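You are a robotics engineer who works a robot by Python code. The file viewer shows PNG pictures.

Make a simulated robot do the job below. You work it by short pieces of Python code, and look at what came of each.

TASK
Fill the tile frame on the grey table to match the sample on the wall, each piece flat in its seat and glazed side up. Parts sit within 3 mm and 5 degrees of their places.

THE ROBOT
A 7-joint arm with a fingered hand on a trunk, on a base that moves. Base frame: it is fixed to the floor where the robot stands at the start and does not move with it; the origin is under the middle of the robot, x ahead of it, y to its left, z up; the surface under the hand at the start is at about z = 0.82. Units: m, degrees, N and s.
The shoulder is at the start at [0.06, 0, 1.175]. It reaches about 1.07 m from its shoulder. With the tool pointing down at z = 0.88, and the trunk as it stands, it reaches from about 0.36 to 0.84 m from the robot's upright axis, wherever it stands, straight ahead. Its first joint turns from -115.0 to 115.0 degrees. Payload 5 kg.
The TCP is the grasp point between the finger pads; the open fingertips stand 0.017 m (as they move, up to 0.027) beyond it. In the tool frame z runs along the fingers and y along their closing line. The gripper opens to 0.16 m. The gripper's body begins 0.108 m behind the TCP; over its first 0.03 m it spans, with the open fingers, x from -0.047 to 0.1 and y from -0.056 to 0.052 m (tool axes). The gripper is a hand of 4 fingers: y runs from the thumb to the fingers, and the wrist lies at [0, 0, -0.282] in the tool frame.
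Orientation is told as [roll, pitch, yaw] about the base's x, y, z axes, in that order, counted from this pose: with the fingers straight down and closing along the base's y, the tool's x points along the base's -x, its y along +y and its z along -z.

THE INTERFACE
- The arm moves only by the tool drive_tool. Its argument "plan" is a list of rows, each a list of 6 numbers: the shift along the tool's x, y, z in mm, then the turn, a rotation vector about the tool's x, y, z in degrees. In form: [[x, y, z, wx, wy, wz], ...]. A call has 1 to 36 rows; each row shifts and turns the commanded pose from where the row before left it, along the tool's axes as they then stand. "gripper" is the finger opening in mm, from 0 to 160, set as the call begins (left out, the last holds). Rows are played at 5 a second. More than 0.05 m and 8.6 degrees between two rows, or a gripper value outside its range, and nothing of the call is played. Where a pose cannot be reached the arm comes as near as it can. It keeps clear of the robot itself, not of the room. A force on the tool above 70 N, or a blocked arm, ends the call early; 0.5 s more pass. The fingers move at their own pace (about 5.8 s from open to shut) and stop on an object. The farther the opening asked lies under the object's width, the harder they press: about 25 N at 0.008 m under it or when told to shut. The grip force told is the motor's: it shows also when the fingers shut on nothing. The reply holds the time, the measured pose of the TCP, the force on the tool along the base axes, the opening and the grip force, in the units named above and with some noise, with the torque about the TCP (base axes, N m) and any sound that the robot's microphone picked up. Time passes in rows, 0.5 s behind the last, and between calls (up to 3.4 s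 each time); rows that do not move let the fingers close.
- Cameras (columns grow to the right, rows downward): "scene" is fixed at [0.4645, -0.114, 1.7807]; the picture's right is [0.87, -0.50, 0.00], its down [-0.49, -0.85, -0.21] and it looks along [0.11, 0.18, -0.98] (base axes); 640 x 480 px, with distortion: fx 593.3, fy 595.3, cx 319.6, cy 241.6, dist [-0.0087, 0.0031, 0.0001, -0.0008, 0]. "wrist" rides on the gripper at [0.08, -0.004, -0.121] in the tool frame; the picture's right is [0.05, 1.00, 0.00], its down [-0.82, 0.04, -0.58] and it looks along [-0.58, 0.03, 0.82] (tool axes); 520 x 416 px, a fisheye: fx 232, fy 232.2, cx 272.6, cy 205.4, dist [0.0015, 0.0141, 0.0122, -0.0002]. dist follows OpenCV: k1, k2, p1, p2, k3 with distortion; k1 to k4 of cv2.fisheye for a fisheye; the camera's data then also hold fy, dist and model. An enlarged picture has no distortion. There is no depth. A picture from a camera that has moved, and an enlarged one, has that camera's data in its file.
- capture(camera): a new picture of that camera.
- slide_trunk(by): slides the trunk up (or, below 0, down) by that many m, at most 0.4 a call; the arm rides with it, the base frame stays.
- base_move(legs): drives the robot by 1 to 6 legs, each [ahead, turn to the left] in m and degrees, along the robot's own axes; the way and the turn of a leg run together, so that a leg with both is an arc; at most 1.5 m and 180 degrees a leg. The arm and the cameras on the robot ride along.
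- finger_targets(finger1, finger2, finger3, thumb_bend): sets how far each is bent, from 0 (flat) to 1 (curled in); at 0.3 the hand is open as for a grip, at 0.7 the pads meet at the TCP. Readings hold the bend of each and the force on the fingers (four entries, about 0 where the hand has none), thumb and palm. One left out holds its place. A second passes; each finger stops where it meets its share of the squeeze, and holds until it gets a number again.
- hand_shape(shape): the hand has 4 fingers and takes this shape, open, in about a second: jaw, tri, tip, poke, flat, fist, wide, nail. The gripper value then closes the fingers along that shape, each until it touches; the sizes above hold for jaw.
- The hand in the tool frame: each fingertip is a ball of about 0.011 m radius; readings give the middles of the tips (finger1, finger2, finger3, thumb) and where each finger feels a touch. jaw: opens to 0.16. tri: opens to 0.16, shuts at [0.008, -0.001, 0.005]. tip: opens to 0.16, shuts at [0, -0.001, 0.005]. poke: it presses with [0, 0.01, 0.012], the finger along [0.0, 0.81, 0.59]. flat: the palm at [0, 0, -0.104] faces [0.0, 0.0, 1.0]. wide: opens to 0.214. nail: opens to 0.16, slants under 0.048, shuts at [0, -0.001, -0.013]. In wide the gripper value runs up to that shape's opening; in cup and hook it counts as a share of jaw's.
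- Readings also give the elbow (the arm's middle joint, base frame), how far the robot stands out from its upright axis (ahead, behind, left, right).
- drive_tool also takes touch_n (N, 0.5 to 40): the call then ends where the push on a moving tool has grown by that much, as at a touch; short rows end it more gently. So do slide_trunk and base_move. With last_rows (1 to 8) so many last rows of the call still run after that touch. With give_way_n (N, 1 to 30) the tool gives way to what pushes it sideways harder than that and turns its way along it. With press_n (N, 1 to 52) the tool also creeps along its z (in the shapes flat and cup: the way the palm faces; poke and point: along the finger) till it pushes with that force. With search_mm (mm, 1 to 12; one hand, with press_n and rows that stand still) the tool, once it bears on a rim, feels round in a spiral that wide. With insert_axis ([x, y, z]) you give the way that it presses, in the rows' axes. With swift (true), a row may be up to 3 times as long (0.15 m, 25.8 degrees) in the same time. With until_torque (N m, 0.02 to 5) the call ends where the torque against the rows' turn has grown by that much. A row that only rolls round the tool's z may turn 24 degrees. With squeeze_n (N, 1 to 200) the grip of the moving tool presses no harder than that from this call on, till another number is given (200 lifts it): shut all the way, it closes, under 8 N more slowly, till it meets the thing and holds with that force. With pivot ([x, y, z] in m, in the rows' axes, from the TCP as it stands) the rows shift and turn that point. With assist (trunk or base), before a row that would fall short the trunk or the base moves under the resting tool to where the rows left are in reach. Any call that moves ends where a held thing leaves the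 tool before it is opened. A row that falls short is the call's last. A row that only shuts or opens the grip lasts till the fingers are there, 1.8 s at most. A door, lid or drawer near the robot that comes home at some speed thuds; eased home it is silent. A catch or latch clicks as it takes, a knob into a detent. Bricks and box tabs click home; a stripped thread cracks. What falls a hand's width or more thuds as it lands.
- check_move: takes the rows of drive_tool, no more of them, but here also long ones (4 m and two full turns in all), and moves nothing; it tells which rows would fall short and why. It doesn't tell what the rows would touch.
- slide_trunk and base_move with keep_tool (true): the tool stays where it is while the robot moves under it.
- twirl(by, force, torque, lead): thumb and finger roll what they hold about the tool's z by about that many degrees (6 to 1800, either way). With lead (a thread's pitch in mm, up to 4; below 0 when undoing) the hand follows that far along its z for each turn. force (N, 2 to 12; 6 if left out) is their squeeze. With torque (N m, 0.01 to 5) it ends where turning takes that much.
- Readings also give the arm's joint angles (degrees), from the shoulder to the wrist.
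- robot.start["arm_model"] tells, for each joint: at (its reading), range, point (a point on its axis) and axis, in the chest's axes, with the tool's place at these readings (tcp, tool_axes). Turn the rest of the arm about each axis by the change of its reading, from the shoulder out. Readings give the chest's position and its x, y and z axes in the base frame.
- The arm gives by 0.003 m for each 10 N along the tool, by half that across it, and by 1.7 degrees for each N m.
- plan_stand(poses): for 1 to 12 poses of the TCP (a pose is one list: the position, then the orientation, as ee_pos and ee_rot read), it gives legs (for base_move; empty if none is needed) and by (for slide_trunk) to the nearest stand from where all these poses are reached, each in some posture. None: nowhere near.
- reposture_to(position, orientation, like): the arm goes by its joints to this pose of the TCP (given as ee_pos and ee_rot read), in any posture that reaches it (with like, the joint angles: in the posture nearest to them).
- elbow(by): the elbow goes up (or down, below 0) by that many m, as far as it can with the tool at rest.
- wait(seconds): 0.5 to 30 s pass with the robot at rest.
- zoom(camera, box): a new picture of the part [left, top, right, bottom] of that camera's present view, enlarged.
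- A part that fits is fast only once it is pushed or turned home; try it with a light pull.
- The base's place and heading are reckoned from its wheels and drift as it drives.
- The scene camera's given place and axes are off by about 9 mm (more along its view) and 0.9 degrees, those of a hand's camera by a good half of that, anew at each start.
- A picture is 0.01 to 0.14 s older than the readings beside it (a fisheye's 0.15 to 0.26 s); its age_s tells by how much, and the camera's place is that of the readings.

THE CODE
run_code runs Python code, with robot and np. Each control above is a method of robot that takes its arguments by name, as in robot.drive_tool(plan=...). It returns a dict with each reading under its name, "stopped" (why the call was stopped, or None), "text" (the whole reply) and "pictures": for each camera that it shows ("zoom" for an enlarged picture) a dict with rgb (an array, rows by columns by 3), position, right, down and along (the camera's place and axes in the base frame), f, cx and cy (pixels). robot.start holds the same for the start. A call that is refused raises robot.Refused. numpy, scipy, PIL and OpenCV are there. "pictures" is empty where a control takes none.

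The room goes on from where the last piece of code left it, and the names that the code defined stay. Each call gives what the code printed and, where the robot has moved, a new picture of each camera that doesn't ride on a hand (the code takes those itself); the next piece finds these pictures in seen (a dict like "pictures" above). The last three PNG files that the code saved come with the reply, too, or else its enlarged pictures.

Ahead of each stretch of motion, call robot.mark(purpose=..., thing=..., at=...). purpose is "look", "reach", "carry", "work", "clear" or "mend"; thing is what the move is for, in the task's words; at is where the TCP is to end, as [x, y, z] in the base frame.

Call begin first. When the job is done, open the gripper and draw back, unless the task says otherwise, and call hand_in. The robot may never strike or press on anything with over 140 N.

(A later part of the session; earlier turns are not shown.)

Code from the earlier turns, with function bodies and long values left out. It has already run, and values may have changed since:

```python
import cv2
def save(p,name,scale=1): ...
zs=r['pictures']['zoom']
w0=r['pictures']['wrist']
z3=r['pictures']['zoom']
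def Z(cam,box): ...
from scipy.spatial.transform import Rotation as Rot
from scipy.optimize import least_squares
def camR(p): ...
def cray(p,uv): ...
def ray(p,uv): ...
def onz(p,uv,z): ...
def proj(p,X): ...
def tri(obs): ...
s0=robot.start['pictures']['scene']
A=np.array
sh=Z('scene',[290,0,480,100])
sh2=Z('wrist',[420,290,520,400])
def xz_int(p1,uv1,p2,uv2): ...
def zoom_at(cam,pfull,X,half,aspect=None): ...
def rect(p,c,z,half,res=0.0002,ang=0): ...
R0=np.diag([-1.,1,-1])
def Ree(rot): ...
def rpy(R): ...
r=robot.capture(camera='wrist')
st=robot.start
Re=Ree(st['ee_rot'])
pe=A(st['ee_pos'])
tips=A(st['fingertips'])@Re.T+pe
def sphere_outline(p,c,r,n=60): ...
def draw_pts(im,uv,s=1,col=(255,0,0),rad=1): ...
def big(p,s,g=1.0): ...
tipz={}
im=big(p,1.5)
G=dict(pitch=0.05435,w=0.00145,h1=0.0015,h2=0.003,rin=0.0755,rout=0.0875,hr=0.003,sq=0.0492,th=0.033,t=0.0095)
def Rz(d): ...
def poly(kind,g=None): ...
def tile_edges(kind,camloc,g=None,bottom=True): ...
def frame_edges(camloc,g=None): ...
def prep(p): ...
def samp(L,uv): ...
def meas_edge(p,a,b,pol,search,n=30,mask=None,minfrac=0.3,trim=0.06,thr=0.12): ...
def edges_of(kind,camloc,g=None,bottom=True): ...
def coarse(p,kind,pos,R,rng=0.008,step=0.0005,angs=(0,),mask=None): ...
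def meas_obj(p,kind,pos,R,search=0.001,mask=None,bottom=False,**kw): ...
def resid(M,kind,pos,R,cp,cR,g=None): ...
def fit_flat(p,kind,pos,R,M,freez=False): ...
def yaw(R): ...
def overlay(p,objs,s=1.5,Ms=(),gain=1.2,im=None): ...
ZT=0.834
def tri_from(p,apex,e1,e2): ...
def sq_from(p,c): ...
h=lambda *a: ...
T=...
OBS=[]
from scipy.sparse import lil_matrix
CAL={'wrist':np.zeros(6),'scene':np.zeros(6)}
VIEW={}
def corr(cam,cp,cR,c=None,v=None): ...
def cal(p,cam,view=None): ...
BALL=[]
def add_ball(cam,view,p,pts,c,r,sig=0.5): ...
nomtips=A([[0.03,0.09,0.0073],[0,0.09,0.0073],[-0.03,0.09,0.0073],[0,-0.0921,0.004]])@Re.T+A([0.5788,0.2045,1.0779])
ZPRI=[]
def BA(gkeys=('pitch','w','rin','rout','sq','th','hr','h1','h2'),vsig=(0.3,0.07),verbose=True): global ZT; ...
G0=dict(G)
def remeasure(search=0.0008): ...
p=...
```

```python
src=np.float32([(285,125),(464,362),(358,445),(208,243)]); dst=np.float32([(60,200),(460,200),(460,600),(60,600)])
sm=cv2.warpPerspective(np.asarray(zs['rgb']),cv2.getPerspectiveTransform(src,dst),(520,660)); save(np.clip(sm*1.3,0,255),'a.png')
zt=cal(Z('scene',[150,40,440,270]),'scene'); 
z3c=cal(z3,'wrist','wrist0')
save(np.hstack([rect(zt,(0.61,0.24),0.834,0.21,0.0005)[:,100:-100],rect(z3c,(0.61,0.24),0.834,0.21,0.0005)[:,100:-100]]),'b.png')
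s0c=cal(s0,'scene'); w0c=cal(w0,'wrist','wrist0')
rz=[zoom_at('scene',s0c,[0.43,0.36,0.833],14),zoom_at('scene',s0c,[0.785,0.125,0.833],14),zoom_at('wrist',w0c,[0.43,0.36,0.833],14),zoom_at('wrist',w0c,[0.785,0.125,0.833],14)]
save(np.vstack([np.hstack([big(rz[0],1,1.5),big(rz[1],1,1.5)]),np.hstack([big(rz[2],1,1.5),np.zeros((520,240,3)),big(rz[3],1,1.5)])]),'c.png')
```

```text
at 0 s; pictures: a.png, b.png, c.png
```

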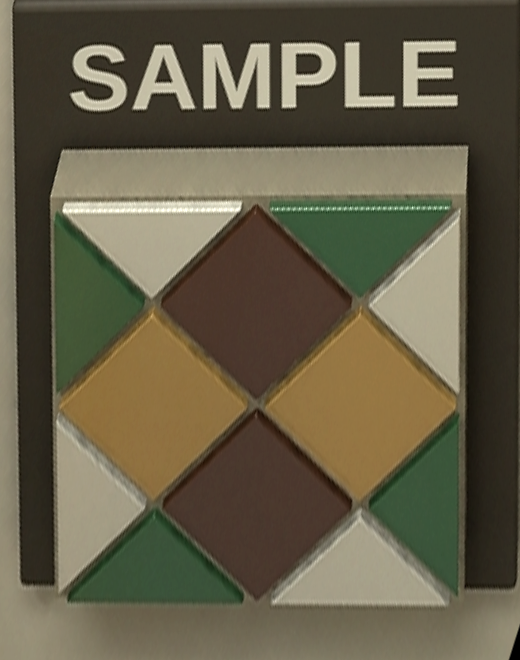

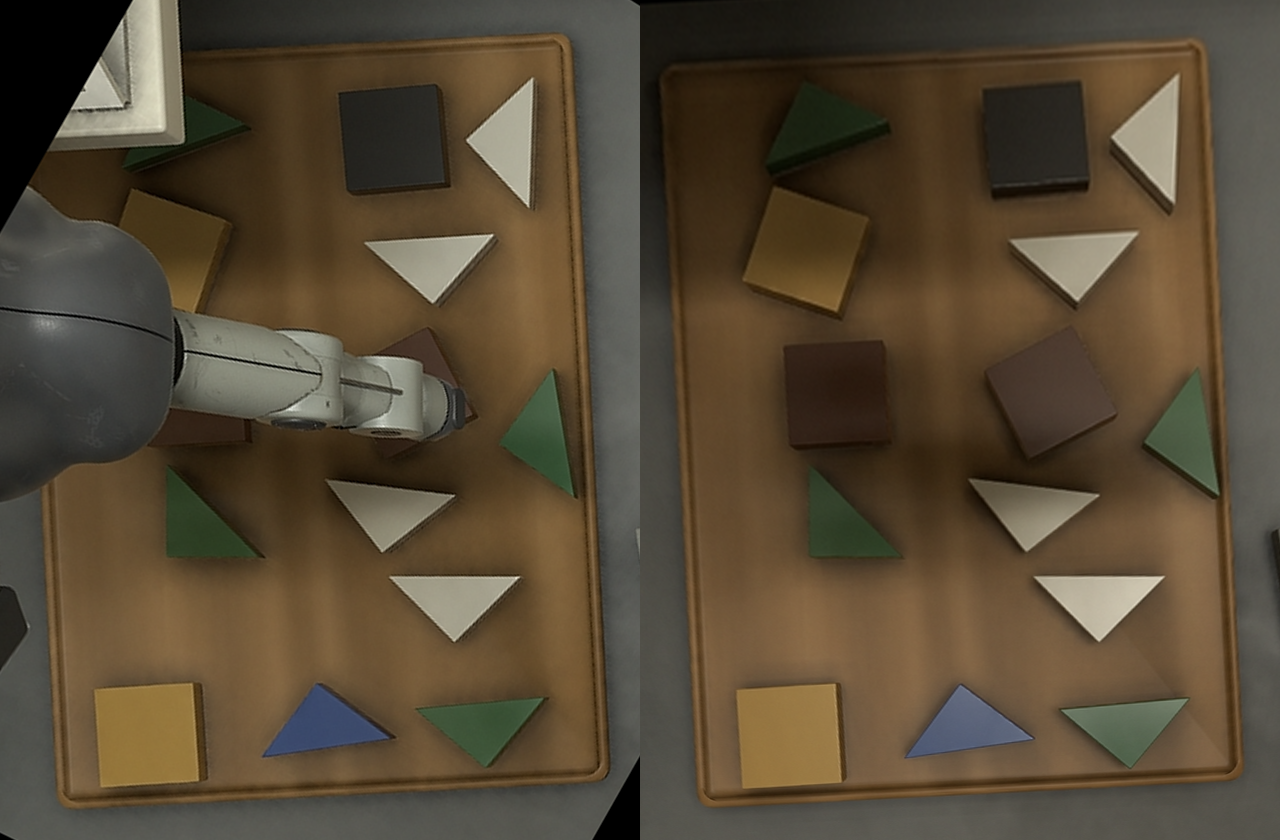

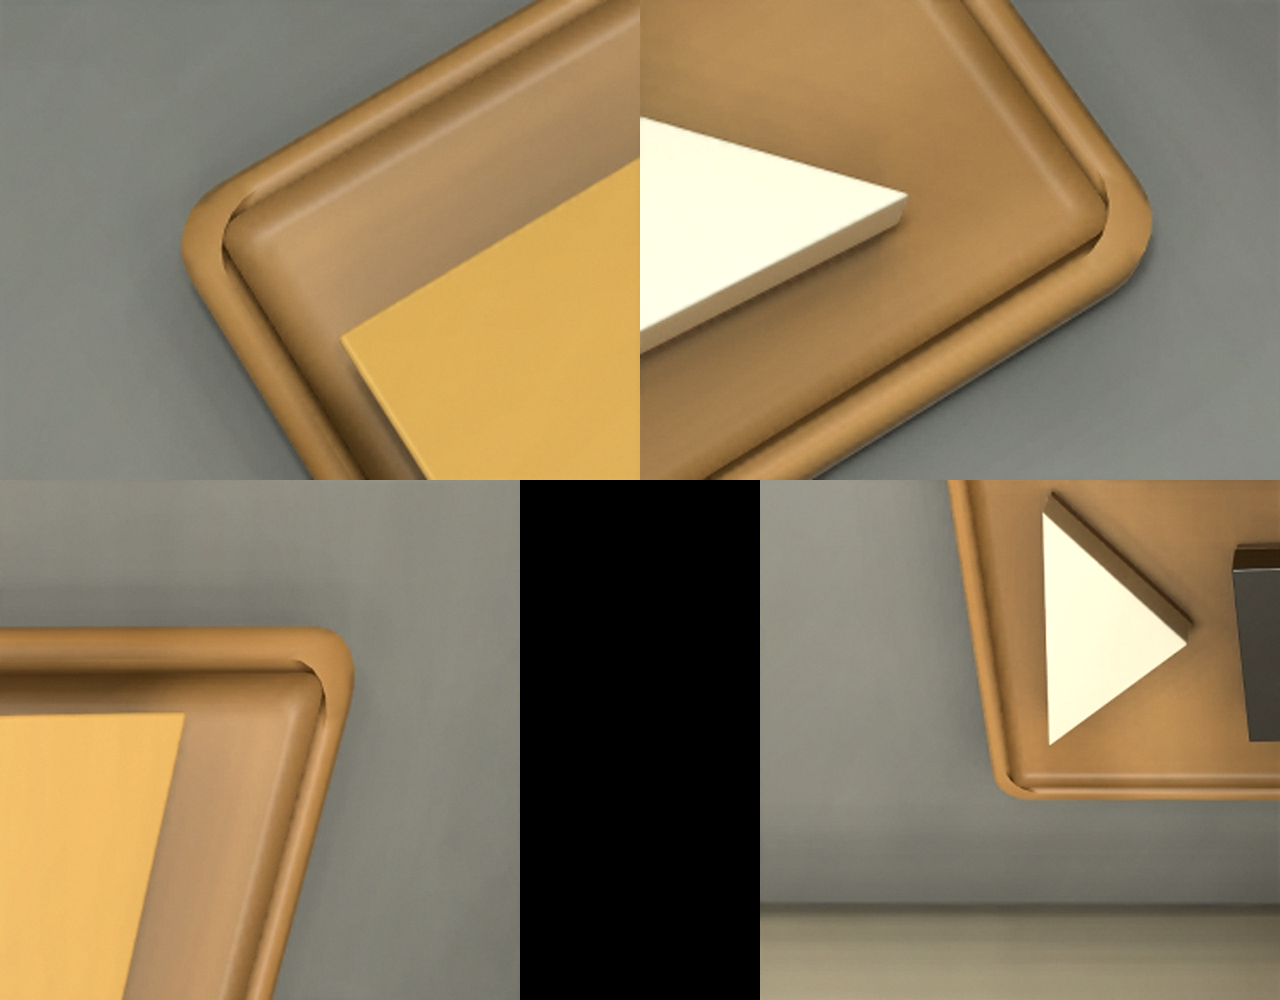

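```python
rc=[cal(rz[0],'scene'),cal(rz[1],'scene'),cal(rz[2],'wrist','wrist0'),cal(rz[3],'wrist','wrist0')]
print('rim top arc end 1',tri([(rc[0],(257,191)),(rc[2],(319,724-480))]))
print('rim top arc end 2',tri([(rc[0],(229,277)),(rc[2],(294,660-480))]))
print('rim top arc mid',tri([(rc[0],(225,225)),(rc[2],(321,677-480))]))
print('floor corner',tri([(rc[0],(258,238)),(rc[2],(298,700-480))]))
print('far arc mid',tri([(rc[1],(1106-640,225)),(rc[3],(1015-760,787-480))]))
print('far arc end',tri([(rc[1],(1098-640,172)),(rc[3],(1036-760,792-480))]))
print('far floor',tri([(rc[1],(1072-640,215)),(rc[3],(1028-760,776-480))]))
print('tile top',tri([(rc[0],(340,338)),(rc[2],(185,713-480))]),tri([(rc[1],(908-640,195)),(rc[3],(1050-760,745-480))]))
for o in OBS:
    if o['kind']=='F' or o['name'] not in ('w3','w4','black','o1','b2','w1'): continue
    q=cal(o['p'],o['cam'],o['view']); k,pos,R=T[o['name']]
    for key,(a,b,_) in tile_edges(k,R.T@(q['position']-pos)).items():
        if key[0]!='b': continue
        m=meas_edge(q,R@a+pos,R@b+pos,0,0.001)
        if m:
            a=R@a+pos;b=R@b+pos; n=np.cross(b-a,[0,0,1]); n/=np.linalg.norm(n); d=m['rays']@camR(q).T
            X=q['position']+d*(((a-q['position'])@n)/(d@n))[:,None]; print(o['cam'],o['name'],key,((ZT-X[:,2])*1000).round(1),(d@n).round(2))
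```

```text
rim top arc end 1 (array([0.4264, 0.3669, 0.837 ]), array([0.0001, 0.0001]))
rim top arc end 2 (array([0.4189, 0.3638, 0.8291]), array([0.0003, 0.0003]))
rim top arc mid (array([0.4217, 0.3654, 0.8365]), array([0., 0.]))
floor corner (array([0.4238, 0.3639, 0.834 ]), array([0.0003, 0.0003]))
far arc mid (array([0.7997, 0.1207, 0.8308]), array([0.0005, 0.0005]))
far arc end (array([0.8019, 0.126 , 0.8302]), array([0., 0.]))
far floor (array([0.7977, 0.1238, 0.8288]), array([0.0004, 0.0004]))
tile top (array([0.4267, 0.3469, 0.8386]), array([0.0002, 0.0002])) (array([0.7803, 0.1318, 0.8383]), array([0.0002, 0.0002]))
wrist w3 ('b', 0) [8.1 8. ] [-0.24 -0.23]
wrist w3 ('b', 2) [8.5 8.4] [-0.34 -0.35]
wrist w4 ('b', 0) [8.5 8.5] [-0.45 -0.46]
wrist o1 ('b', 2) [10.  10.2] [-0.25 -0.25]
wrist b2 ('b', 1) [9.3 8.5] [-0.27 -0.28]
wrist b2 ('b', 2) [8.6 9.1] [-0.16 -0.16]
wrist black ('b', 1) [8.3 8.2] [-0.53 -0.52]
scene w1 ('b', 0) [8.4 8.6] [-0.22 -0.23]
scene w3 ('b', 0) [8.5 8.5] [-0.35 -0.35]
scene w4 ('b', 1) [8.6 8.6] [-0.25 -0.25]
scene o1 ('b', 2) [10.5 10.5] [-0.4 -0.4]
scene black ('b', 1) [10.2 10.3] [-0.27 -0.28]
scene black ('b', 2) [10.8 10.8] [-0.26 -0.25]
at 0 s; pictures: none, as the robot has not moved
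```

```python
G['t']=0.0085
shc=cal(sh,'scene'); sh2c=cal(sh2,'wrist','wrist0')
SH=xz_int(shc,A((275,360))/1.5,sh2c,A((600,212))/1.5); print('shelf corner',SH, xz_int(shc,A((279,330))/1.5,sh2c,A((600,297))/1.5))
print('wall',onz(s0c,[(392,50),(520,228)],0.823))
AM=robot.start['arm_model']
def fk(q,chest):
    R=np.eye(3); t=np.zeros(3); pts=[]; axs=[]
    for i in range(7):
        p=R@A(AM['point'][i])+t; a=R@A(AM['axis'][i]); a/=np.linalg.norm(a); pts.append(p); axs.append(a)
        Q=Rot.from_rotvec(a*np.radians(q[i]-AM['at'][i])).as_matrix(); R=Q@R; t=Q@(t-p)+p
    return A(pts)+chest,A(axs),R@A(AM['tcp'])+t+chest,R@A(AM['tool_axes']).T
def ik(q,pos,R,chest):
    q=A(q,float)
    for it in range(30):
        P,ax,tc,Rt=fk(q,chest); e=np.r_[pos-tc,Rot.from_matrix(R@Rt.T).as_rotvec()]
        if np.linalg.norm(e)<1e-5: break
        J=np.r_[np.cross(ax,tc-P).T,ax.T]; q+=np.degrees(np.clip(J.T@np.linalg.solve(J@J.T+1e-5*np.eye(6),e),-.2,.2))
    return q
def shelf_dist(X):
    X=np.atleast_2d(X); return np.linalg.norm(np.maximum(SH-X,0),axis=1).min()
def clearance(q,chest):
    P,ax,tc,Rt=fk(q,chest); s=np.linspace(0,1,40)[:,None]
    return shelf_dist(np.r_[P[3]+(P[5]-P[3])*s,P[5]+(tc-P[5])*s])
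LOG=[]; CUR={}
def upd(r,show=True):
    LOG.append({k:v for k,v in r.items() if k!='pictures'}); CUR.update(LOG[-1]); CUR['p']=A(r['ee_pos']); CUR['R']=Ree(r['ee_rot'])
    if show:
        print('t',r['t'],'stop',r['stopped'],'pos',r['ee_pos'],'rot',r['ee_rot'],'F',r['wrist_force'],'open',r['opening'],'ff',r['finger forces'])
        print('  tips',r['fingertips'][1],r['fingertips'][3],'q',r['joint angles'],'chest',r['chest position'][2],'shelf %.3f'%clearance(r['joint angles'],A(r['chest position'])),{k:r[k] for k in r if k not in robot.start})
    return r
upd(robot.start)
CMD=dict(p=A([0.5789,0.2045,1.0779]),R=R0.copy())
ss=lambda s:(lambda u:u**3*(10-15*u+6*u*u))(np.clip(s,0,1))
s3=lambda s:(lambda u:u*u*(3-2*u))(np.clip(s,0,1))
def split(R):
    z=-R[:,2]; ax=np.cross([0,0,1],z); n=np.linalg.norm(ax); tv=ax/n*np.arctan2(n,z[2]) if n>1e-9 else np.zeros(3)
    return tv,yaw(Rot.from_rotvec(-tv).as_matrix()@R@R0)
def join(tv,ps): return Rot.from_rotvec(tv).as_matrix()@Rz(ps)@R0
def unw(ps): return (ps+270)%360-270
def arc(p0,Ra,p1,Rb,h=0.045,fxy=ss,fz=ss,fr=lambda s:s3((s-.06)/.88),ft=None):
    t0,y0=split(Ra); t1,y1=split(Rb); y0=unw(y0); y1=unw(y1); ft=ft or fr
    def f(s):
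        p=p0+(p1-p0)*A([fxy(s),fxy(s),fz(s)])+[0,0,h*4*s*(1-s)]
        return p,join(t0+(t1-t0)*ft(s),y0+(y1-y0)*fr(s))
    return f
def sample(f,v=0.032,w=8.0,ramp=2.5):
    S=np.linspace(0,1,301); P=[f(s) for s in S]
    c=np.r_[0,np.cumsum([((np.linalg.norm(b[0]-a[0])/v)**4+(np.degrees(Rot.from_matrix(a[1].T@b[1]).magnitude())/w)**4)**.25 for a,b in zip(P,P[1:])])]
    n=int(np.ceil(c[-1]+ramp)); k=np.arange(n)+.5; sp=np.minimum(1,np.minimum(k,n-k)/ramp); u=np.cumsum(sp)/sp.sum()*c[-1]
    return [f(s) for s in np.interp(u,c,S)]
def rows_of(poses,p=None,R=None):
    p=CMD['p'] if p is None else p; R=CMD['R'] if R is None else R; rows=[]
    for p1,R1 in poses:
        rows.append([float(x) for x in np.r_[R.T@(p1-p)*1000,np.degrees(Rot.from_matrix(R.T@R1).as_rotvec())].round(4)]); p,R=p1,R1
    return rows
def preview(poses,q=None,chest=None,check=True):
    q=CUR['joint angles'] if q is None else q; chest=A(CUR['chest position']) if chest is None else chest; cl=[]
    for p,R in poses: q=ik(q,p,R,chest); cl.append(clearance(q,chest))
    print(len(poses),'rows; shelf min %.3f end %.3f'%(min(cl),cl[-1]),'q',q.round(0))
    if check: print(robot.check_move(plan=rows_of(poses))['text'])
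    return q
def go(poses,still=0,**kw):
    r=robot.drive_tool(plan=rows_of(poses)+[[0]*6]*still,**kw); upd(r)
    if poses: CMD['p'],CMD['R']=poses[-1]
    print('  meas-cmd mm',((CUR['p']-CMD['p'])*1000).round(1),'deg',np.degrees(Rot.from_matrix(CUR['R']@CMD['R'].T).as_rotvec()).round(2))
    return r
k,pos,R=T['w1']; Rg=join(np.zeros(3),yaw(R)+90); pg=A([pos[0],pos[1],0.884])
path=sample(arc(CMD['p'],CMD['R'],pg,Rg,h=0,fxy=lambda s:1-(1-s)**3,fz=lambda s:s**1.3,fr=lambda s:s3((s-.1)/.85)))
preview(path)
for p,R in path: print(p,rpy(R).round(1))
```

```text
shelf corner [0.6486 0.1586 1.1698] [0.6479 0.1569 1.1864]
wall [[ 0.8445  0.3043  0.823 ]
 [ 0.8626 -0.0764  0.823 ]]
t 0.0 stop None pos [0.5784, 0.2048, 1.0781] rot [0.0, 0.1, -0.1] F [-0.7, 0.6, 0.8] open 0.1599 ff [0.0, 0.0, 0.1, 0.0, 0.1, 0.0]
  tips [-0.0003, 0.0898, 0.0076] [-0.0003, -0.0921, 0.0039] q [-9.9, 24.6, 15.0, 94.6, -27.2, 72.6, -83.3] chest 1.1756 shelf 0.070 {}
16 rows; shelf min 0.075 end 0.134 q [-23.  33.  -2. 115.  -7.  37.   9.]
every row is in reach
fingertips at the last pose, as now bent (base frame): [[0.605, 0.201, 0.877], [0.605, 0.171, 0.877], [0.605, 0.141, 0.877], [0.423, 0.171, 0.88]]
[0.5737 0.2018 1.076 ] [0. 0. 0.]
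[0.5597 0.1944 1.0665] [ 0.   0.  -0.1]
[0.5439 0.1861 1.0487] [ 0.   0.  -5.9]
[0.5363 0.1821 1.036 ] [  0.    0.  -13.5]
[0.5313 0.1795 1.025 ] [  0.    0.  -21.2]
[0.5276 0.1775 1.0148] [  0.    0.  -28.9]
[0.5246 0.1759 1.0049] [  0.    0.  -36.6]
[0.5223 0.1747 0.9949] [  0.    0.  -44.3]
[0.5203 0.1737 0.9847] [  0.   0. -52.]
[0.5188 0.1729 0.974 ] [  0.    0.  -59.7]
[0.5175 0.1722 0.9624] [  0.    0.  -67.4]
[0.5165 0.1717 0.9492] [  0.   0. -75.]
[0.5157 0.1713 0.9329] [  0.    0.  -82.6]
[0.5153 0.171  0.9087] [  0.    0.  -89.2]
[0.5152 0.171  0.8902] [  0.    0.  -90.1]
[0.5152 0.171  0.884 ] [  0.    0.  -90.1]
at 0 s; pictures: scene
```

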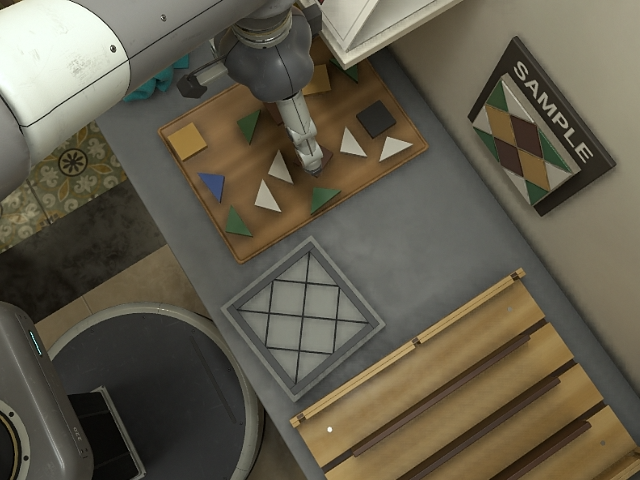

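```python
robot.mark(purpose='reach',thing='white triangle tile',at=[float(pos[0]),float(pos[1]),0.853])
r=upd(robot.hand_shape(shape='tip')); print(r['fingertips'],r['bend'])
path=sample(arc(CMD['p'],CMD['R'],pg,Rg,h=0,fxy=lambda s:1-(1-s)**3,fz=lambda s:s**1.3,fr=lambda s:s3((s-.1)/.85)),v=0.026,w=6.5,ramp=3)
r=go(path,gripper=44); print(r['text']); print(r['pictures'].keys())
w1=robot.capture(camera='wrist')['pictures']['wrist']; w1c=cal(w1,'wrist')
im=overlay(w1c,[v for v in T.values()],2)
def tipsW(): return A(CUR['fingertips'])@CUR['R'].T+CUR['p']
for j,rr in ((1,.011),(3,.013)): draw_pts(im,proj(w1c,sphere_outline(w1c,tipsW()[j],rr)),2,(0,255,0))
save(im,'a.png'); print('cam in tool',CUR['R'].T@(w1['position']-CUR['p'])); print((CUR['R'].T@camR(w1)).T)
```

```text
t 0.9 stop None pos [0.5784, 0.2048, 1.0781] rot [0.0, 0.1, -0.1] F [-0.3, 0.4, 0.3] open 0.1599 ff [0.1, 0.0, 0.0, 0.1, 0.1, 0.0]
  tips [-0.0003, 0.0898, 0.0076] [0.0001, -0.0927, 0.0045] q [-9.9, 24.6, 15.0, 94.6, -27.2, 72.6, -83.3] chest 1.1756 shelf 0.070 {}
[[0.0295, 0.1227, -0.012], [-0.0003, 0.0898, 0.0076], [-0.03, 0.1219, -0.0126], [0.0001, -0.0927, 0.0045]] [0.03, 0.3, 0.03, 0.25]
t 5.3 stop None pos [0.514, 0.1726, 0.8841] rot [0.0, 0.1, -89.9] F [0.1, -0.8, -0.2] open 0.0436 ff [0.1, 0.0, 0.0, 0.1, 0.1, 0.1]
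  tips [0.0003, 0.0319, 0.0059] [0.0005, -0.035, 0.0036] q [-22.5, 33.0, -2.2, 115.0, -7.0, 37.1, 8.9] chest 1.1757 shelf 0.134 {"joints allow a turn about the tool's z of": [250.0, -220.0]}
  meas-cmd mm [-1.2  1.6  0.1] deg [0.1  0.   0.16]
t: 5.3
ee_pos: [0.514, 0.1726, 0.8841]
ee_rot: [0.0, 0.1, -89.9]
wrist_force: [0.1, -0.8, -0.2]
wrist_torque: [0.02, -0.01, 0.01]
opening: 0.0436
finger_force: 0.1
shape: tip
bend: [0.02, 0.59, 0.02, 0.59]
finger forces: [0.1, 0.0, 0.0, 0.1, 0.1, 0.1]
fingertips: [[0.0298, 0.1246, -0.0155], [0.0003, 0.0319, 0.0059], [-0.0303, 0.124, -0.0153], [0.0005, -0.035, 0.0036]]
joint angles: [-22.5, 33.0, -2.2, 115.0, -7.0, 37.1, 8.9]
elbow: [0.2859, 0.0917, 1.4796]
joints allow a turn about the tool's z of: [250.0, -220.0]
trunk travel left (down, up): [-0.784, 0.206]
robot x, y, heading: [-0.0008, 0.0027, 0.2]
stands out: [0.654, 0.302, 0.345, 0.345]
chest position: [0.0, 0.0007, 1.1757]
chest axes: [[1.0, 0.0, 0.0], [0.0, 1.0, 0.0], [0.0, 0.0, 1.0]]
dict_keys([])
cam in tool [ 0.0798 -0.0022 -0.1207]
[[ 0.0509  0.9987 -0.0003]
 [-0.8154  0.0414 -0.5774]
 [-0.5767  0.0296  0.8164]]
at 5 s; pictures: scene, a.png
```

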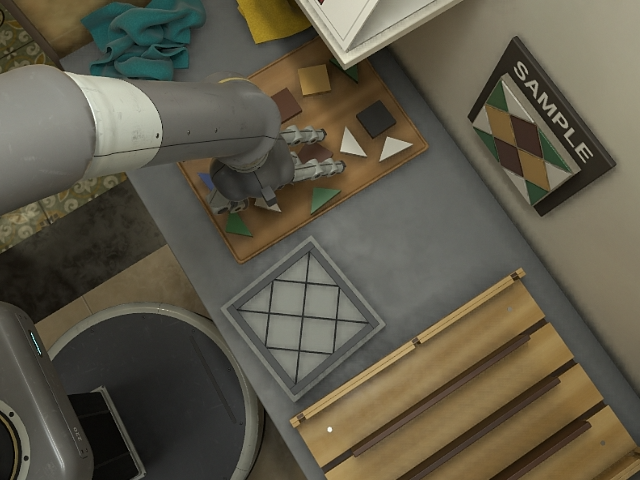

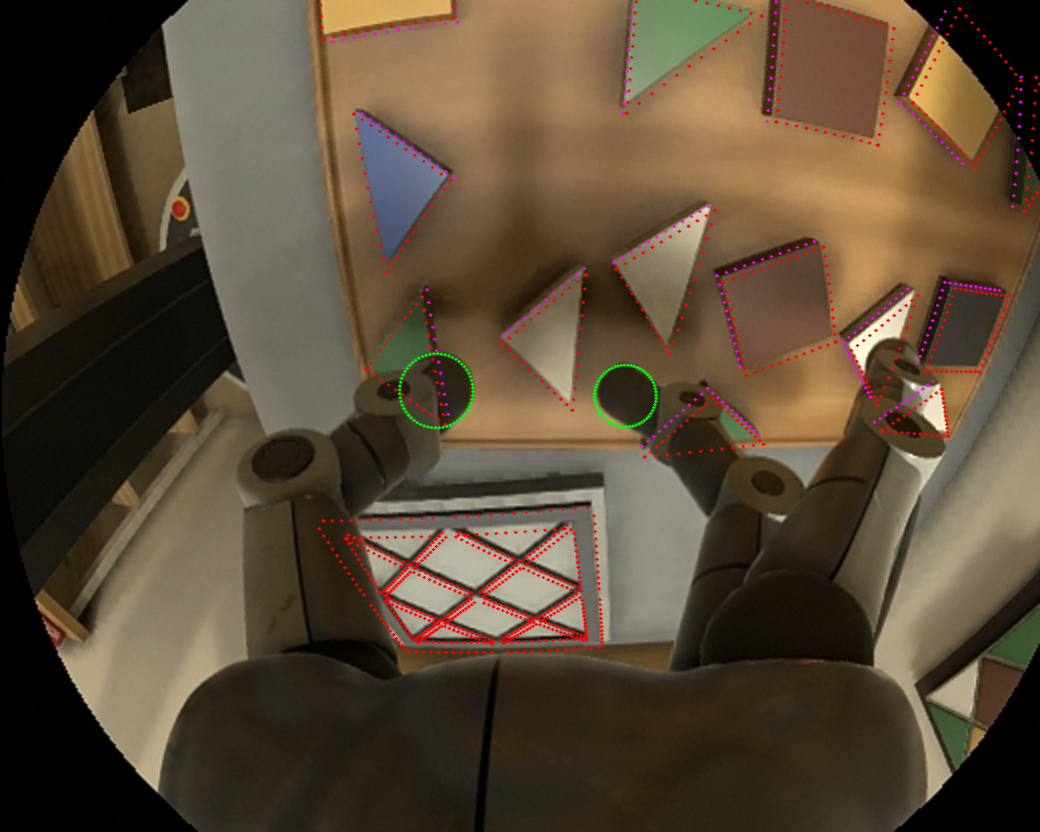

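```python
C0p=A([0.0797,-0.0035,-0.1207]); C0R=Rot.from_matrix([Re.T@camR(w0),CUR['R'].T@camR(w1)]).mean().as_matrix()
def tool_raw(p):
    cp,cR=p.get('raw',(A(p['position']),camR(p))); R=cR@C0R.T; return cp-R@C0p,R
def tool_of(q):
    mp,mR=corr('wrist',C0p,C0R); R=camR(q)@mR.T; return q['position']-R@mp,R
def hand_mask(q,extra=()):
    tp,tR=tool_of(q); ft=A(CUR['fingertips']); m=np.zeros((832,1040),np.uint8)
    def chain(L):
        for (a,ra),(b,rb) in zip(L,L[1:]):
            for s in np.linspace(0,1,20): cv2.circle(m,tuple(int(x) for x in A(a)*(1-s)+A(b)*s),int(ra+(rb-ra)*s),1,-1)
    uv=proj(q,ft@tR.T+tp)*2; dt=uv[3]-[437,390]; df=uv[1]-[626,396]
    chain([(uv[3],40),(A([395,410])+dt*.85,48),(A([295,475])+dt*.6,62),((320,660),88)])
    chain([(uv[1],35),(A([680,415])+df*.85,45),(A([755,500])+df*.6,55),((775,650),108)])
    chain([(uv[0],35),((900,420),50),((800,600),90)]); m[648:]=1
    c=np.ones_like(m); cv2.circle(c,(545,411),530,0,-1); m|=c
    for X in extra:
        hull=cv2.convexHull((proj(q,X)*2).astype(np.int32)); cv2.fillConvexPoly(m,hull,1); cv2.polylines(m,[hull],True,1,3)
    def f(X):
        u=np.rint(proj(q,X)*2).astype(int); ok=(u[:,0]>=0)&(u[:,0]<1040)&(u[:,1]>=0)&(u[:,1]<832)
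        ok[ok]=m[u[ok,1],u[ok,0]]==0; return ok
    f.m=m; return f
def zoom_pts(cam,full,X,pad=6):
    uv=proj(full,X); W,H=(640,480) if cam=='scene' else (520,416)
    lo=np.maximum(uv.min(0)-pad,0); hi=np.minimum(uv.max(0)+pad,[W,H]); return Z(cam,[*lo,*hi])
def corners(o,both=True):
    k,pos,R=o
    if k=='F': return A([[1,1,0],[-1,1,0],[-1,-1,0],[1,-1,0]])*0.088@R.T+pos
    P=poly(k); return (np.r_[P,P-[0,0,0.01]] if both else P)@R.T+pos
def like(p,q):
    p=dict(p); p['raw']=(A(p['position']),camR(p)); p.update({k:q[k] for k in ('position','right','down','along')}); return p
def fit_view(full,view,obs,sig=(1.5,0.25)):
    cp0,cR0=A(full['position']),camR(full)
    def f(v):
        cp,cR=corr('wrist',cp0,cR0,v=v)
        return np.concatenate([resid(o['M'],*T[o['name']],cp,cR) for o in obs]+[v/np.repeat(sig,3)*0.1])
    s=least_squares(f,VIEW.get(view,np.zeros(6)),loss='cauchy',f_scale=0.2); VIEW[view]=s.x; return s.fun[:-6]
def observe(full,view,names,rng=0.003,extra=(),sig=(1.5,0.25),keep=True):
    q=cal(full,'wrist',view); mask=hand_mask(q,extra); obs=[]
    for n in names:
        k,pos,R=T[n]; C=corners(T[n])
        if k!='F' and mask(C).mean()<0.5: continue
        p=zoom_pts('wrist',q,C); prep(p); pc=cal(p,'wrist',view)
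        ps,Rs=coarse(pc,k,pos,R,rng=rng,step=0.0004,mask=mask)
        M=meas_obj(pc,k,ps,Rs,0.0008,mask=mask)
        obs.append(dict(cam='wrist',view=view,name=n,kind=k,M=M,cp=A(full['position']),cR=camR(full),p=p,mask=mask))
    for sr in (0.0008,0.0005):
        fit_view(full,view,obs,sig)
        for o in obs: o['M']=meas_obj(cal(o['p'],'wrist',view),*T[o['name']],sr,mask=mask)
    res=fit_view(full,view,obs,sig)
    print(view,{o['name']:len(o['M']) for o in obs},'v',VIEW[view].round(2),'med %.2f p90 %.2f'%(np.median(abs(res)),np.percentile(abs(res),90)))
    if keep: OBS.extend([o for o in obs if o['M']])
    return obs
ob=observe(w1,'w1h',['w1','w2','blue','b1','b2','g3','black','F'],rng=0.005,sig=(4,1))
def ball_pts(p,c,r,angs,search=0.0012):
    out=[]; L=prep(p); O=proj(p,sphere_outline(p,c,r,90)); cu=O.mean(0); sp=search*p['f']/np.linalg.norm(c-p['position'])
    for o in O:
        d=(o-cu)/np.linalg.norm(o-cu); a=np.degrees(np.arctan2(-d[1],d[0]))
        if not (a-angs[0])%360<(angs[1]-angs[0]): continue
        s=np.arange(-sp,sp,.25); P=(o+np.outer(s,d))[None]; g=(samp(L,P+d*.8)-samp(L,P-d*.8)).sum(2)[0]
        if g.max()>0.4: out.append(P[0,g.argmax()])
    return A(out)
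tp,tR=tool_raw(w1); ft=A([[0,0.0319,0.006],[0,-0.035,0.004]])@tR.T+tp
pz=Z('wrist',[185,130,345,260]); pzc=cal(pz,'wrist'); im=big(pzc,2,1.6)
for c,rr,an in ((ft[0],.011,(60,250)),(ft[1],.013,(-60,85))):
    b=ball_pts(pzc,c,rr,an); draw_pts(im,b,2,(0,255,255),1.5); draw_pts(im,proj(pzc,sphere_outline(pzc,c,rr)),2)
    add_ball('wrist','w1h',pz,b[::3],c,rr,0.4)
save(im,'a.png')
```

```text
w1h {'w1': 3, 'w2': 3, 'blue': 3, 'b1': 2, 'b2': 4, 'g3': 3, 'black': 4, 'F': 43} v [ 1.1   2.89 -1.13 -0.06 -0.14 -0.05] med 0.13 p90 0.65
at 5 s; pictures: a.png
```

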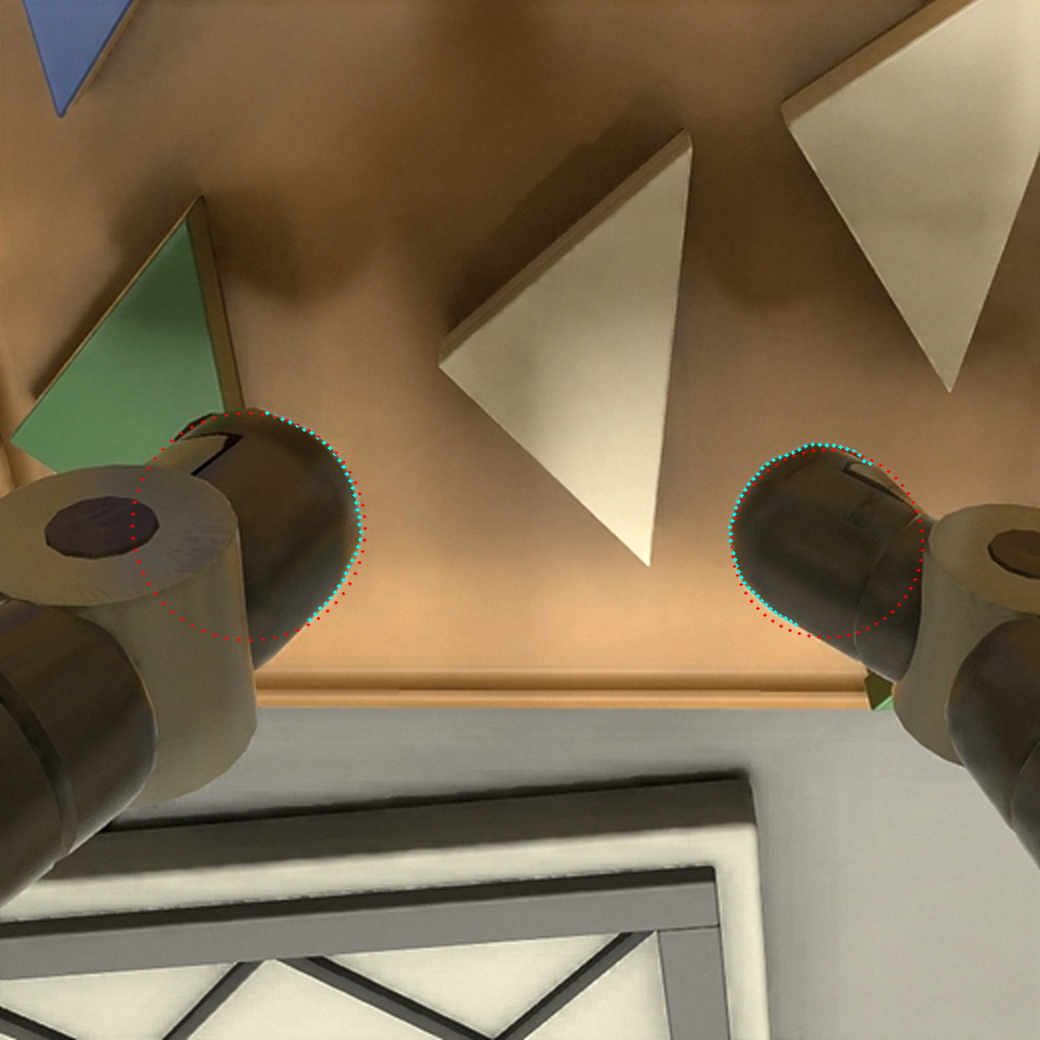

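```python
for b,c in zip([b for b in BALL if b['cam']=='wrist'],([0,-0.0924,0.0042],[0.03,0.0899,0.0074],[0,0.0899,0.0074],[0,0.0319,0.006],[0,-0.035,0.004])):
    b.update(view='mount',cp=C0p,cR=C0R,c=A(c))
G0.update(h2=0.0035,hr=0.004,h1=0.002)
VIEW['w1h']=np.zeros(6); BA(vsig=(0.6,0.08)); BA(vsig=(0.6,0.08),verbose=False); remeasure(0.0008); BA(vsig=(0.6,0.08),verbose=False); remeasure(0.0005); BA(vsig=(0.6,0.08))
print(VIEW)
for n,(k,p,R) in T.items(): print(n,p,round(yaw(R),1))
q=cal(w1,'wrist','w1h'); tp,tR=tool_of(q); print('tool by vision',tp,rpy(tR),'raw',tool_raw(w1)[0],'ee',CUR['p'],'cmd',CMD['p'],'fk',fk(CUR['joint angles'],A(CUR['chest position']))[2])
for o in OBS:
    cp,cR=corr(o['cam'],o['cp'],o['cR'],v=VIEW.get(o['view'])); r_=resid(o['M'],*T[o['name']],cp,cR)
    if o['view']=='w1h' or o['name']=='F': print(o['view'],o['name'],len(o['M']),r_.round(2)[:24])
o=[o for o in OBS if o['view']=='w1h' and o['name']=='F'][0]; save(overlay(cal(o['p'],'wrist','w1h'),[T['F']],2,[o['M']]),'a.png')
```

```text
med |res| mm 0.049906172109325846 90% 0.16420617785490446
wrist [  3.09  -0.93 -12.43  -0.07  -0.38   0.  ] +- [0.3  0.2  0.47 0.06 0.11 0.12]
scene [ 0.26 -2.39  0.59 -0.33 -0.29 -0.15] +- [1.16 1.22 2.39 0.07 0.06 0.15]
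z [835.19 833.92] +- [0.95 0.95]
g [53.7   1.45 74.47 86.64 49.5  32.9   4.34  1.91  4.12] +- [0.17 0.02 0.23 0.27 0.16 0.11 0.1  0.09 0.06]
med |res| mm 0.04902463187260133 90% 0.15845394077875455
wrist [  3.08  -0.94 -12.43  -0.08  -0.38   0.  ] +- [0.3  0.19 0.47 0.06 0.11 0.12]
scene [ 0.3  -2.32  0.6  -0.33 -0.29 -0.15] +- [1.16 1.22 2.39 0.07 0.06 0.15]
z [835.21 833.95] +- [0.95 0.95]
g [53.7   1.45 74.47 86.64 49.49 32.89  4.32  1.85  4.14] +- [0.17 0.02 0.23 0.27 0.16 0.11 0.1  0.12 0.05]
{'wrist0': array([ 0.4021, -0.9272,  0.0424,  0.0464,  0.0674,  0.0156]), 'w1h': array([ 0.645 ,  0.1138, -0.8834, -0.0036, -0.0229, -0.013 ])}
g1 [0.4516 0.1586 0.8352] -175.1
blue [0.4622 0.2387 0.8352] 8.1
w1 [0.5154 0.1718 0.8352] 179.8
w2 [0.5602 0.2059 0.8352] 172.9
g2 [0.6012 0.1333 0.8352] 99.2
g3 [0.5536 0.3044 0.8352] 134.8
w3 [0.6848 0.1831 0.8352] -176.6
w4 [0.7497 0.1491 0.8352] 88.0
g4 [0.7629 0.3125 0.8352] 19.5
o1 [0.4528 0.3261 0.8352] 3.4
b1 [0.6235 0.196  0.8352] 27.3
b2 [0.6235 0.3024 0.8352] 3.1
o2 [0.695  0.3173 0.8352] -18.6
black [0.7517 0.2027 0.8352] 4.8
F [ 0.4783 -0.0273  0.8339] 9.7
tool by vision [0.5159 0.1733 0.8848] [  0.0072   0.1631 -89.9433] raw [0.5154 0.1729 0.884 ] ee [0.514  0.1726 0.8841] cmd [0.5152 0.171  0.884 ] fk [0.5147 0.1725 0.8847]
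wrist0 F 48 [ 0.02 -0.   -0.06 -0.09 -0.11 -0.1  -0.    0.03  0.01 -0.04 -0.05 -0.04 -0.01 -0.03 -0.02 -0.    0.02  0.06  0.06  0.06  0.08  0.03 -0.04  0.03]
scene0 F 48 [-0.01 -0.03 -0.06 -0.05 -0.04 -0.01 -0.   -0.02  0.02  0.03  0.05  0.04  0.04  0.03  0.    0.01  0.01 -0.   -0.03  0.01 -0.    0.01  0.01  0.02]
w1h w1 3 [0.12 0.06 0.01 0.14 0.07 0.03]
w1h w2 3 [ 0.18  0.17  0.11  0.03 -0.04  0.01]
w1h blue 3 [-0.15 -0.08 -0.11 -0.15 -0.03 -0.14]
w1h b1 2 [-0.09 -0.04 -0.06 -0.06]
w1h b2 4 [ 0.09  0.08  0.07  0.13  0.16  0.06 -0.04 -0.05]
w1h g3 3 [-0.21 -0.25 -0.38 -0.2  -0.01  0.  ]
w1h black 4 [ 0.    0.02 -0.03 -0.01  0.09  0.1   0.01 -0.01]
w1h F 43 [ 0.02  0.02 -0.02 -0.03 -0.05 -0.03  0.02  0.03 -0.03 -0.03  0.06  0.1   0.11  0.06 -0.03 -0.01  0.06  0.09  0.03 -0.    0.04 -0.06  0.03  0.03]
at 5 s; pictures: a.png
```

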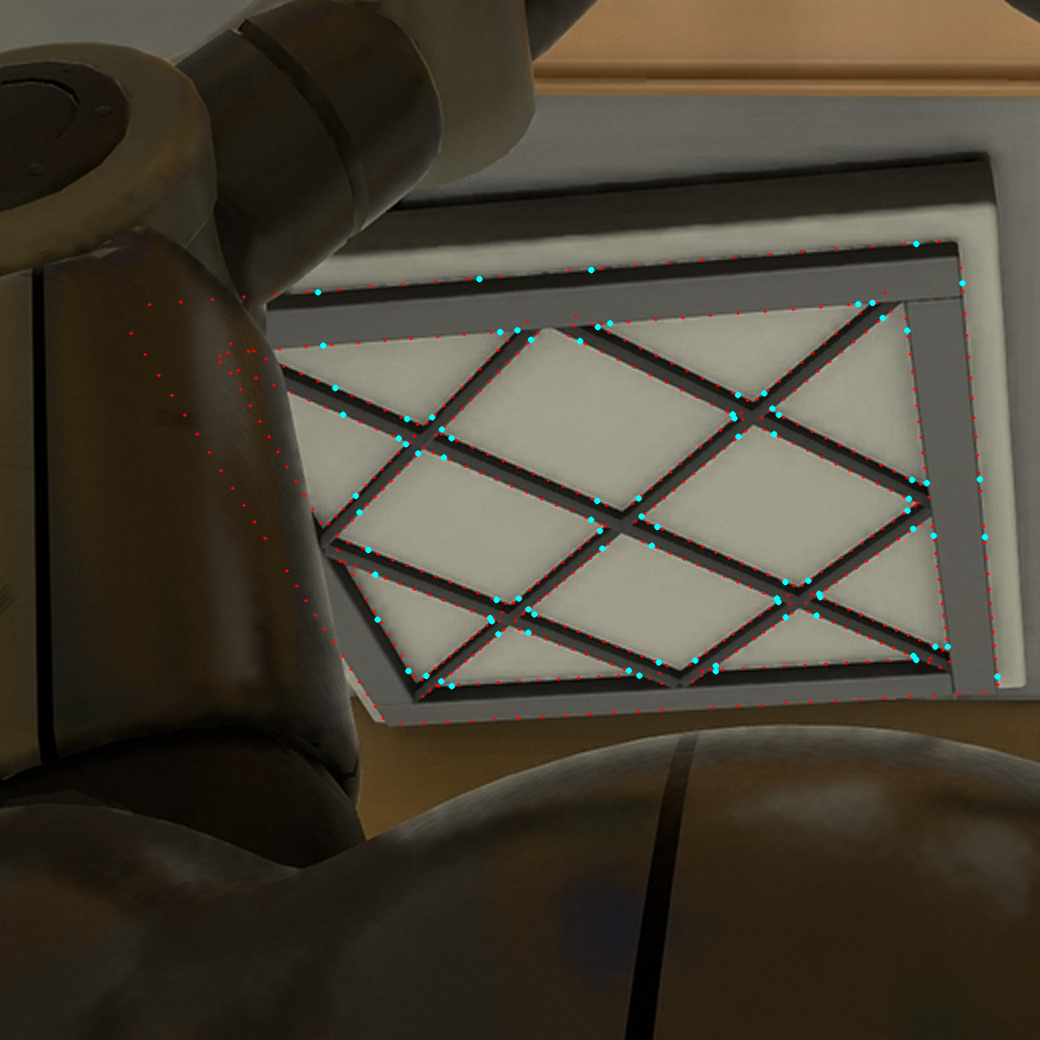

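```python
def line(p1,R1,n,lead=True):
    p0,Ra=CMD['p'],CMD['R']; rv=Rot.from_matrix(R1@Ra.T).as_rotvec(); out=[]
    for i in range(1,n+1):
        s=i/n; u=s3(min(1,s*1.7)) if lead else s3(s); sz=s3(s)
        out.append((p0+(p1-p0)*A([u,u,sz]),Rot.from_rotvec(rv*u).as_matrix()@Ra))
    return out
def sync(tp,tR): CMD['p']=A(tp); CMD['R']=A(tR)
sync(tp,tR)
k,pos,R=T['w1']; Rg=join(np.zeros(3),yaw(R)+90); pg=pos+[0,0,-0.010+0.017+0.0012]-Rg@[0,-0.0005,0]
r=go(line(pg,Rg,7),touch_n=3)
def look(view,names,**kw):
    w=robot.capture(camera='wrist')['pictures']['wrist']; observe(w,view,names,**kw); q=cal(w,'wrist',view); tp,tR=tool_of(q)
    print('  tool by vision',tp,rpy(tR).round(2),'vis-cmd',((tp-CMD['p'])*1000).round(1),np.degrees(Rot.from_matrix(tR@CMD['R'].T).as_rotvec()).round(2),'vis-ee',((tp-CUR['p'])*1000).round(1)); return q,tp,tR
q,tp,tR=look('w1g',['w1','w2','blue','b1','g3'])
print('tile in tool',(tR.T@(T['w1'][1]-tp)*1000).round(2))
pz=like(Z('wrist',[185,130,345,260]),q); save(overlay(pz,[T['w1']],2,gain=1.5),'a.png')
```

```text
t 8.0 stop stopped in row 7: the force on the tool changed by as much as was asked; the commanded pose now lies on the row's line, as far along as the tool got pos [0.515, 0.1705, 0.8448] rot [0.0, 0.0, -90.4] F [-0.6, -0.5, 1.1] open 0.0443 ff [0.0, 0.5, 0.1, 0.1, 0.4, 0.1]
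  tips [0.0003, 0.0319, 0.0059] [0.0005, -0.035, 0.0036] q [-22.0, 37.9, -1.9, 114.6, -5.3, 32.0, 10.2] chest 1.1756 shelf 0.140 {'touch': [None, [-0.0028, 0.0307, 0.0186], None, [-0.0058, -0.0396, 0.0188]], "joints allow a turn about the tool's z of": [240.0, -220.0], 'stopped in row 7': "the force on the tool changed by as much as was asked; the commanded pose now lies on the row's line, as far along as the tool got"}
  meas-cmd mm [-0.9 -1.3  1.4] deg [ 0.    0.   -0.18]
w1g {'w1': 3, 'w2': 3, 'blue': 3, 'b1': 4} v [ 1.53 -0.03  1.43  0.12 -0.17 -0.14] med 0.10 p90 0.23
  tool by vision [0.5162 0.1714 0.8442] [ -0.18   0.36 -90.41] vis-cmd [ 0.3 -0.4  0.8] [ 0.36  0.18 -0.19] vis-ee [ 1.2  0.9 -0.6]
tile in tool [ 0.32 -0.77  8.99]
at 8 s; pictures: scene, a.png
```

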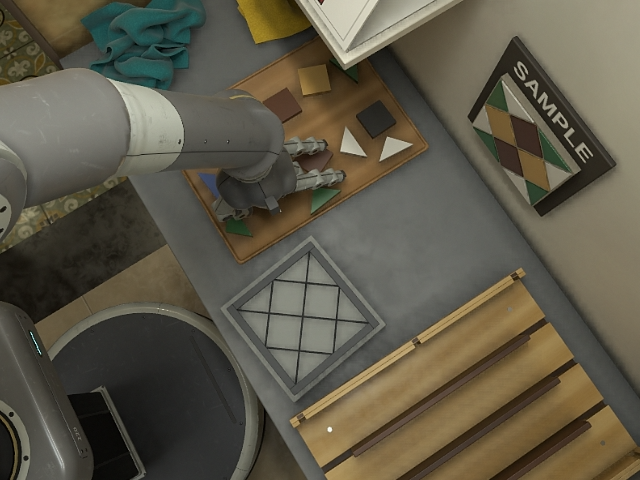

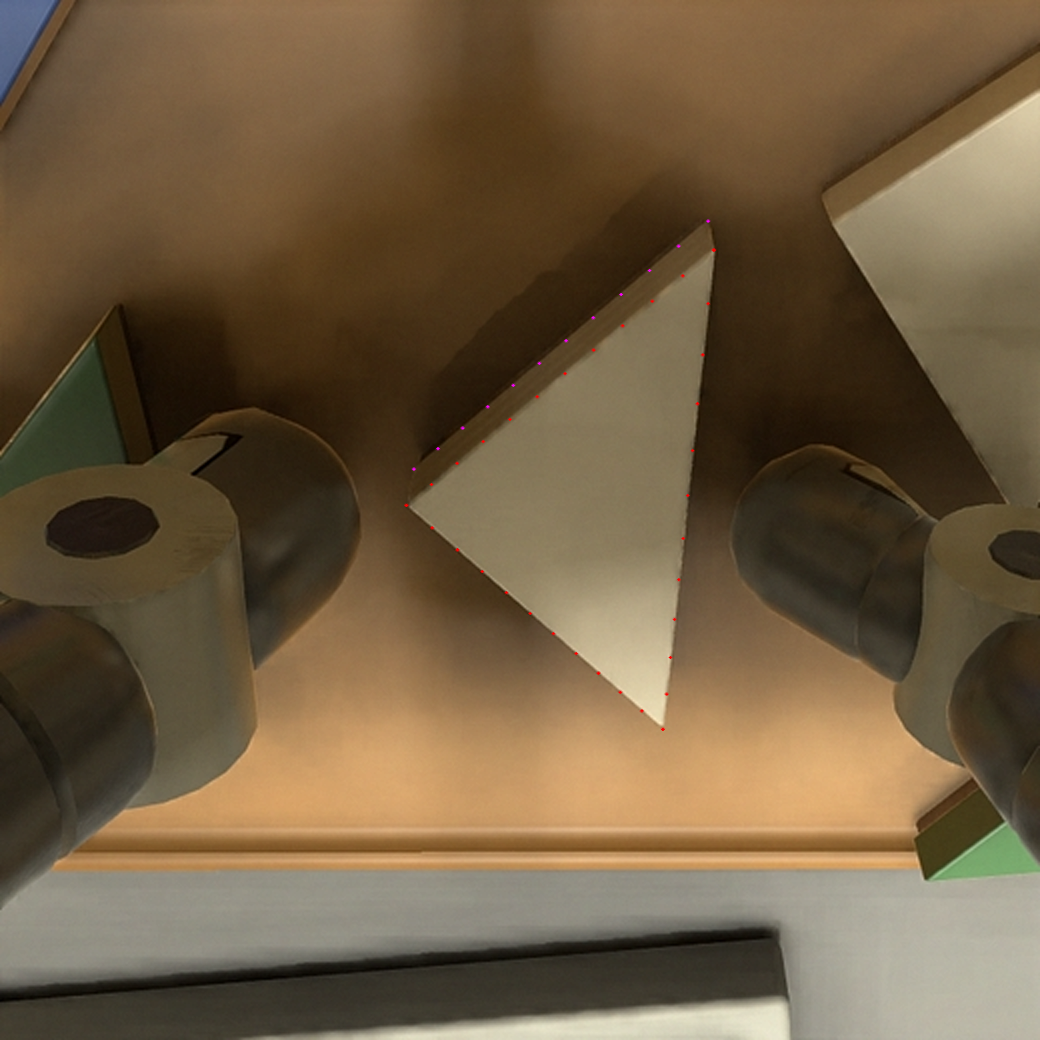

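```python
sync(tp,CMD['R'])
r=go([],still=1,gripper=20,squeeze_n=4); print(r['finger_force'],r['bend'])
def held(q,kind,pt,Rt,name='a.png',rng=0.002,show=True,sig=(2,2,0.7,2,1.5,3)):
    # pose of the held tile in the tool frame; pt,Rt is the guess
    tp,tR=tool_of(q); pos=tR@pt+tp; R=tR@Rt
    p=like(zoom_pts('wrist',q,corners((kind,pos,R)),pad=16),q); mask=hand_mask(q)
    ps,Rs=coarse(p,kind,pos,R,rng=rng,step=0.0003,angs=np.arange(-4,4.1,1),mask=mask) if rng else (pos,R)
    x=np.r_[R.T@(ps-pos)*1000,np.degrees(Rot.from_matrix(R.T@Rs).as_rotvec())]; cR=camR(p)
    P=lambda x:(pos+R@x[:3]/1000,R@Rot.from_rotvec(np.radians(x[3:])).as_matrix())
    for sr in (0.001,0.0007,0.0005):
        M=meas_obj(p,kind,*P(x),sr,mask=mask,n=40,thr=0.07)
        s=least_squares(lambda x:np.r_[resid(M,kind,*P(x),p['position'],cR),x/A(sig)*0.08],x,loss='soft_l1',f_scale=0.15); x=s.x
    ps,Rs=P(x)
    print('  held: edges',len(M),'shift',x.round(2),'res',s.fun[:-6].round(2),'in tool',(tR.T@(ps-tp)*1000).round(2))
    if show: save(overlay(p,[(kind,ps,Rs)],1.6,[M],gain=1.5),name)
    return tR.T@(ps-tp),tR.T@Rs
q,tp,tR=look('w1c',['w2','blue','b1','g3'],keep=False)
Hp,HR=held(q,'T',tR.T@(T['w1'][1]-tp),tR.T@T['w1'][2])
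```

```text
t 8.9 stop None pos [0.515, 0.1705, 0.8448] rot [-0.1, 0.0, -90.4] F [-1.5, 0.3, 0.6] open 0.032 ff [0.1, 2.3, 0.1, 0.1, 2.3, 0.1]
  tips [0.0003, 0.025, 0.0063] [-0.0004, -0.0282, 0.0046] q [-22.0, 37.9, -1.9, 114.6, -5.3, 32.0, 10.2] chest 1.1756 shelf 0.140 {'mean force': [0.06, -0.06, 0.54], 'touch': [None, [0.0004, 0.0158, 0.0056], None, [0.0022, -0.0167, 0.0059]], "joints allow a turn about the tool's z of": [240.0, -220.0]}
  meas-cmd mm [-1.2 -0.9  0.6] deg [ 0.    0.1  -0.18]
3.6 [0.11, 0.63, 0.11, 0.62]
w1c {'w2': 3, 'blue': 3, 'b1': 4} v [ 1.43  0.01  1.75  0.22 -0.12 -0.13] med 0.07 p90 0.20
  tool by vision [0.5163 0.1715 0.8438] [ -0.16   0.47 -90.4 ] vis-cmd [ 0.1  0.  -0.4] [ 0.47  0.16 -0.17] vis-ee [ 1.3  1.  -1. ]
  held: edges 3 shift [ 0.24 -0.03 -0.31  1.21 -2.33 -0.52] res [-0.01  0.   -0.03  0.01  0.03 -0.05] in tool [ 0.31 -1.08  8.89]
at 9 s; pictures: scene, a.png
```

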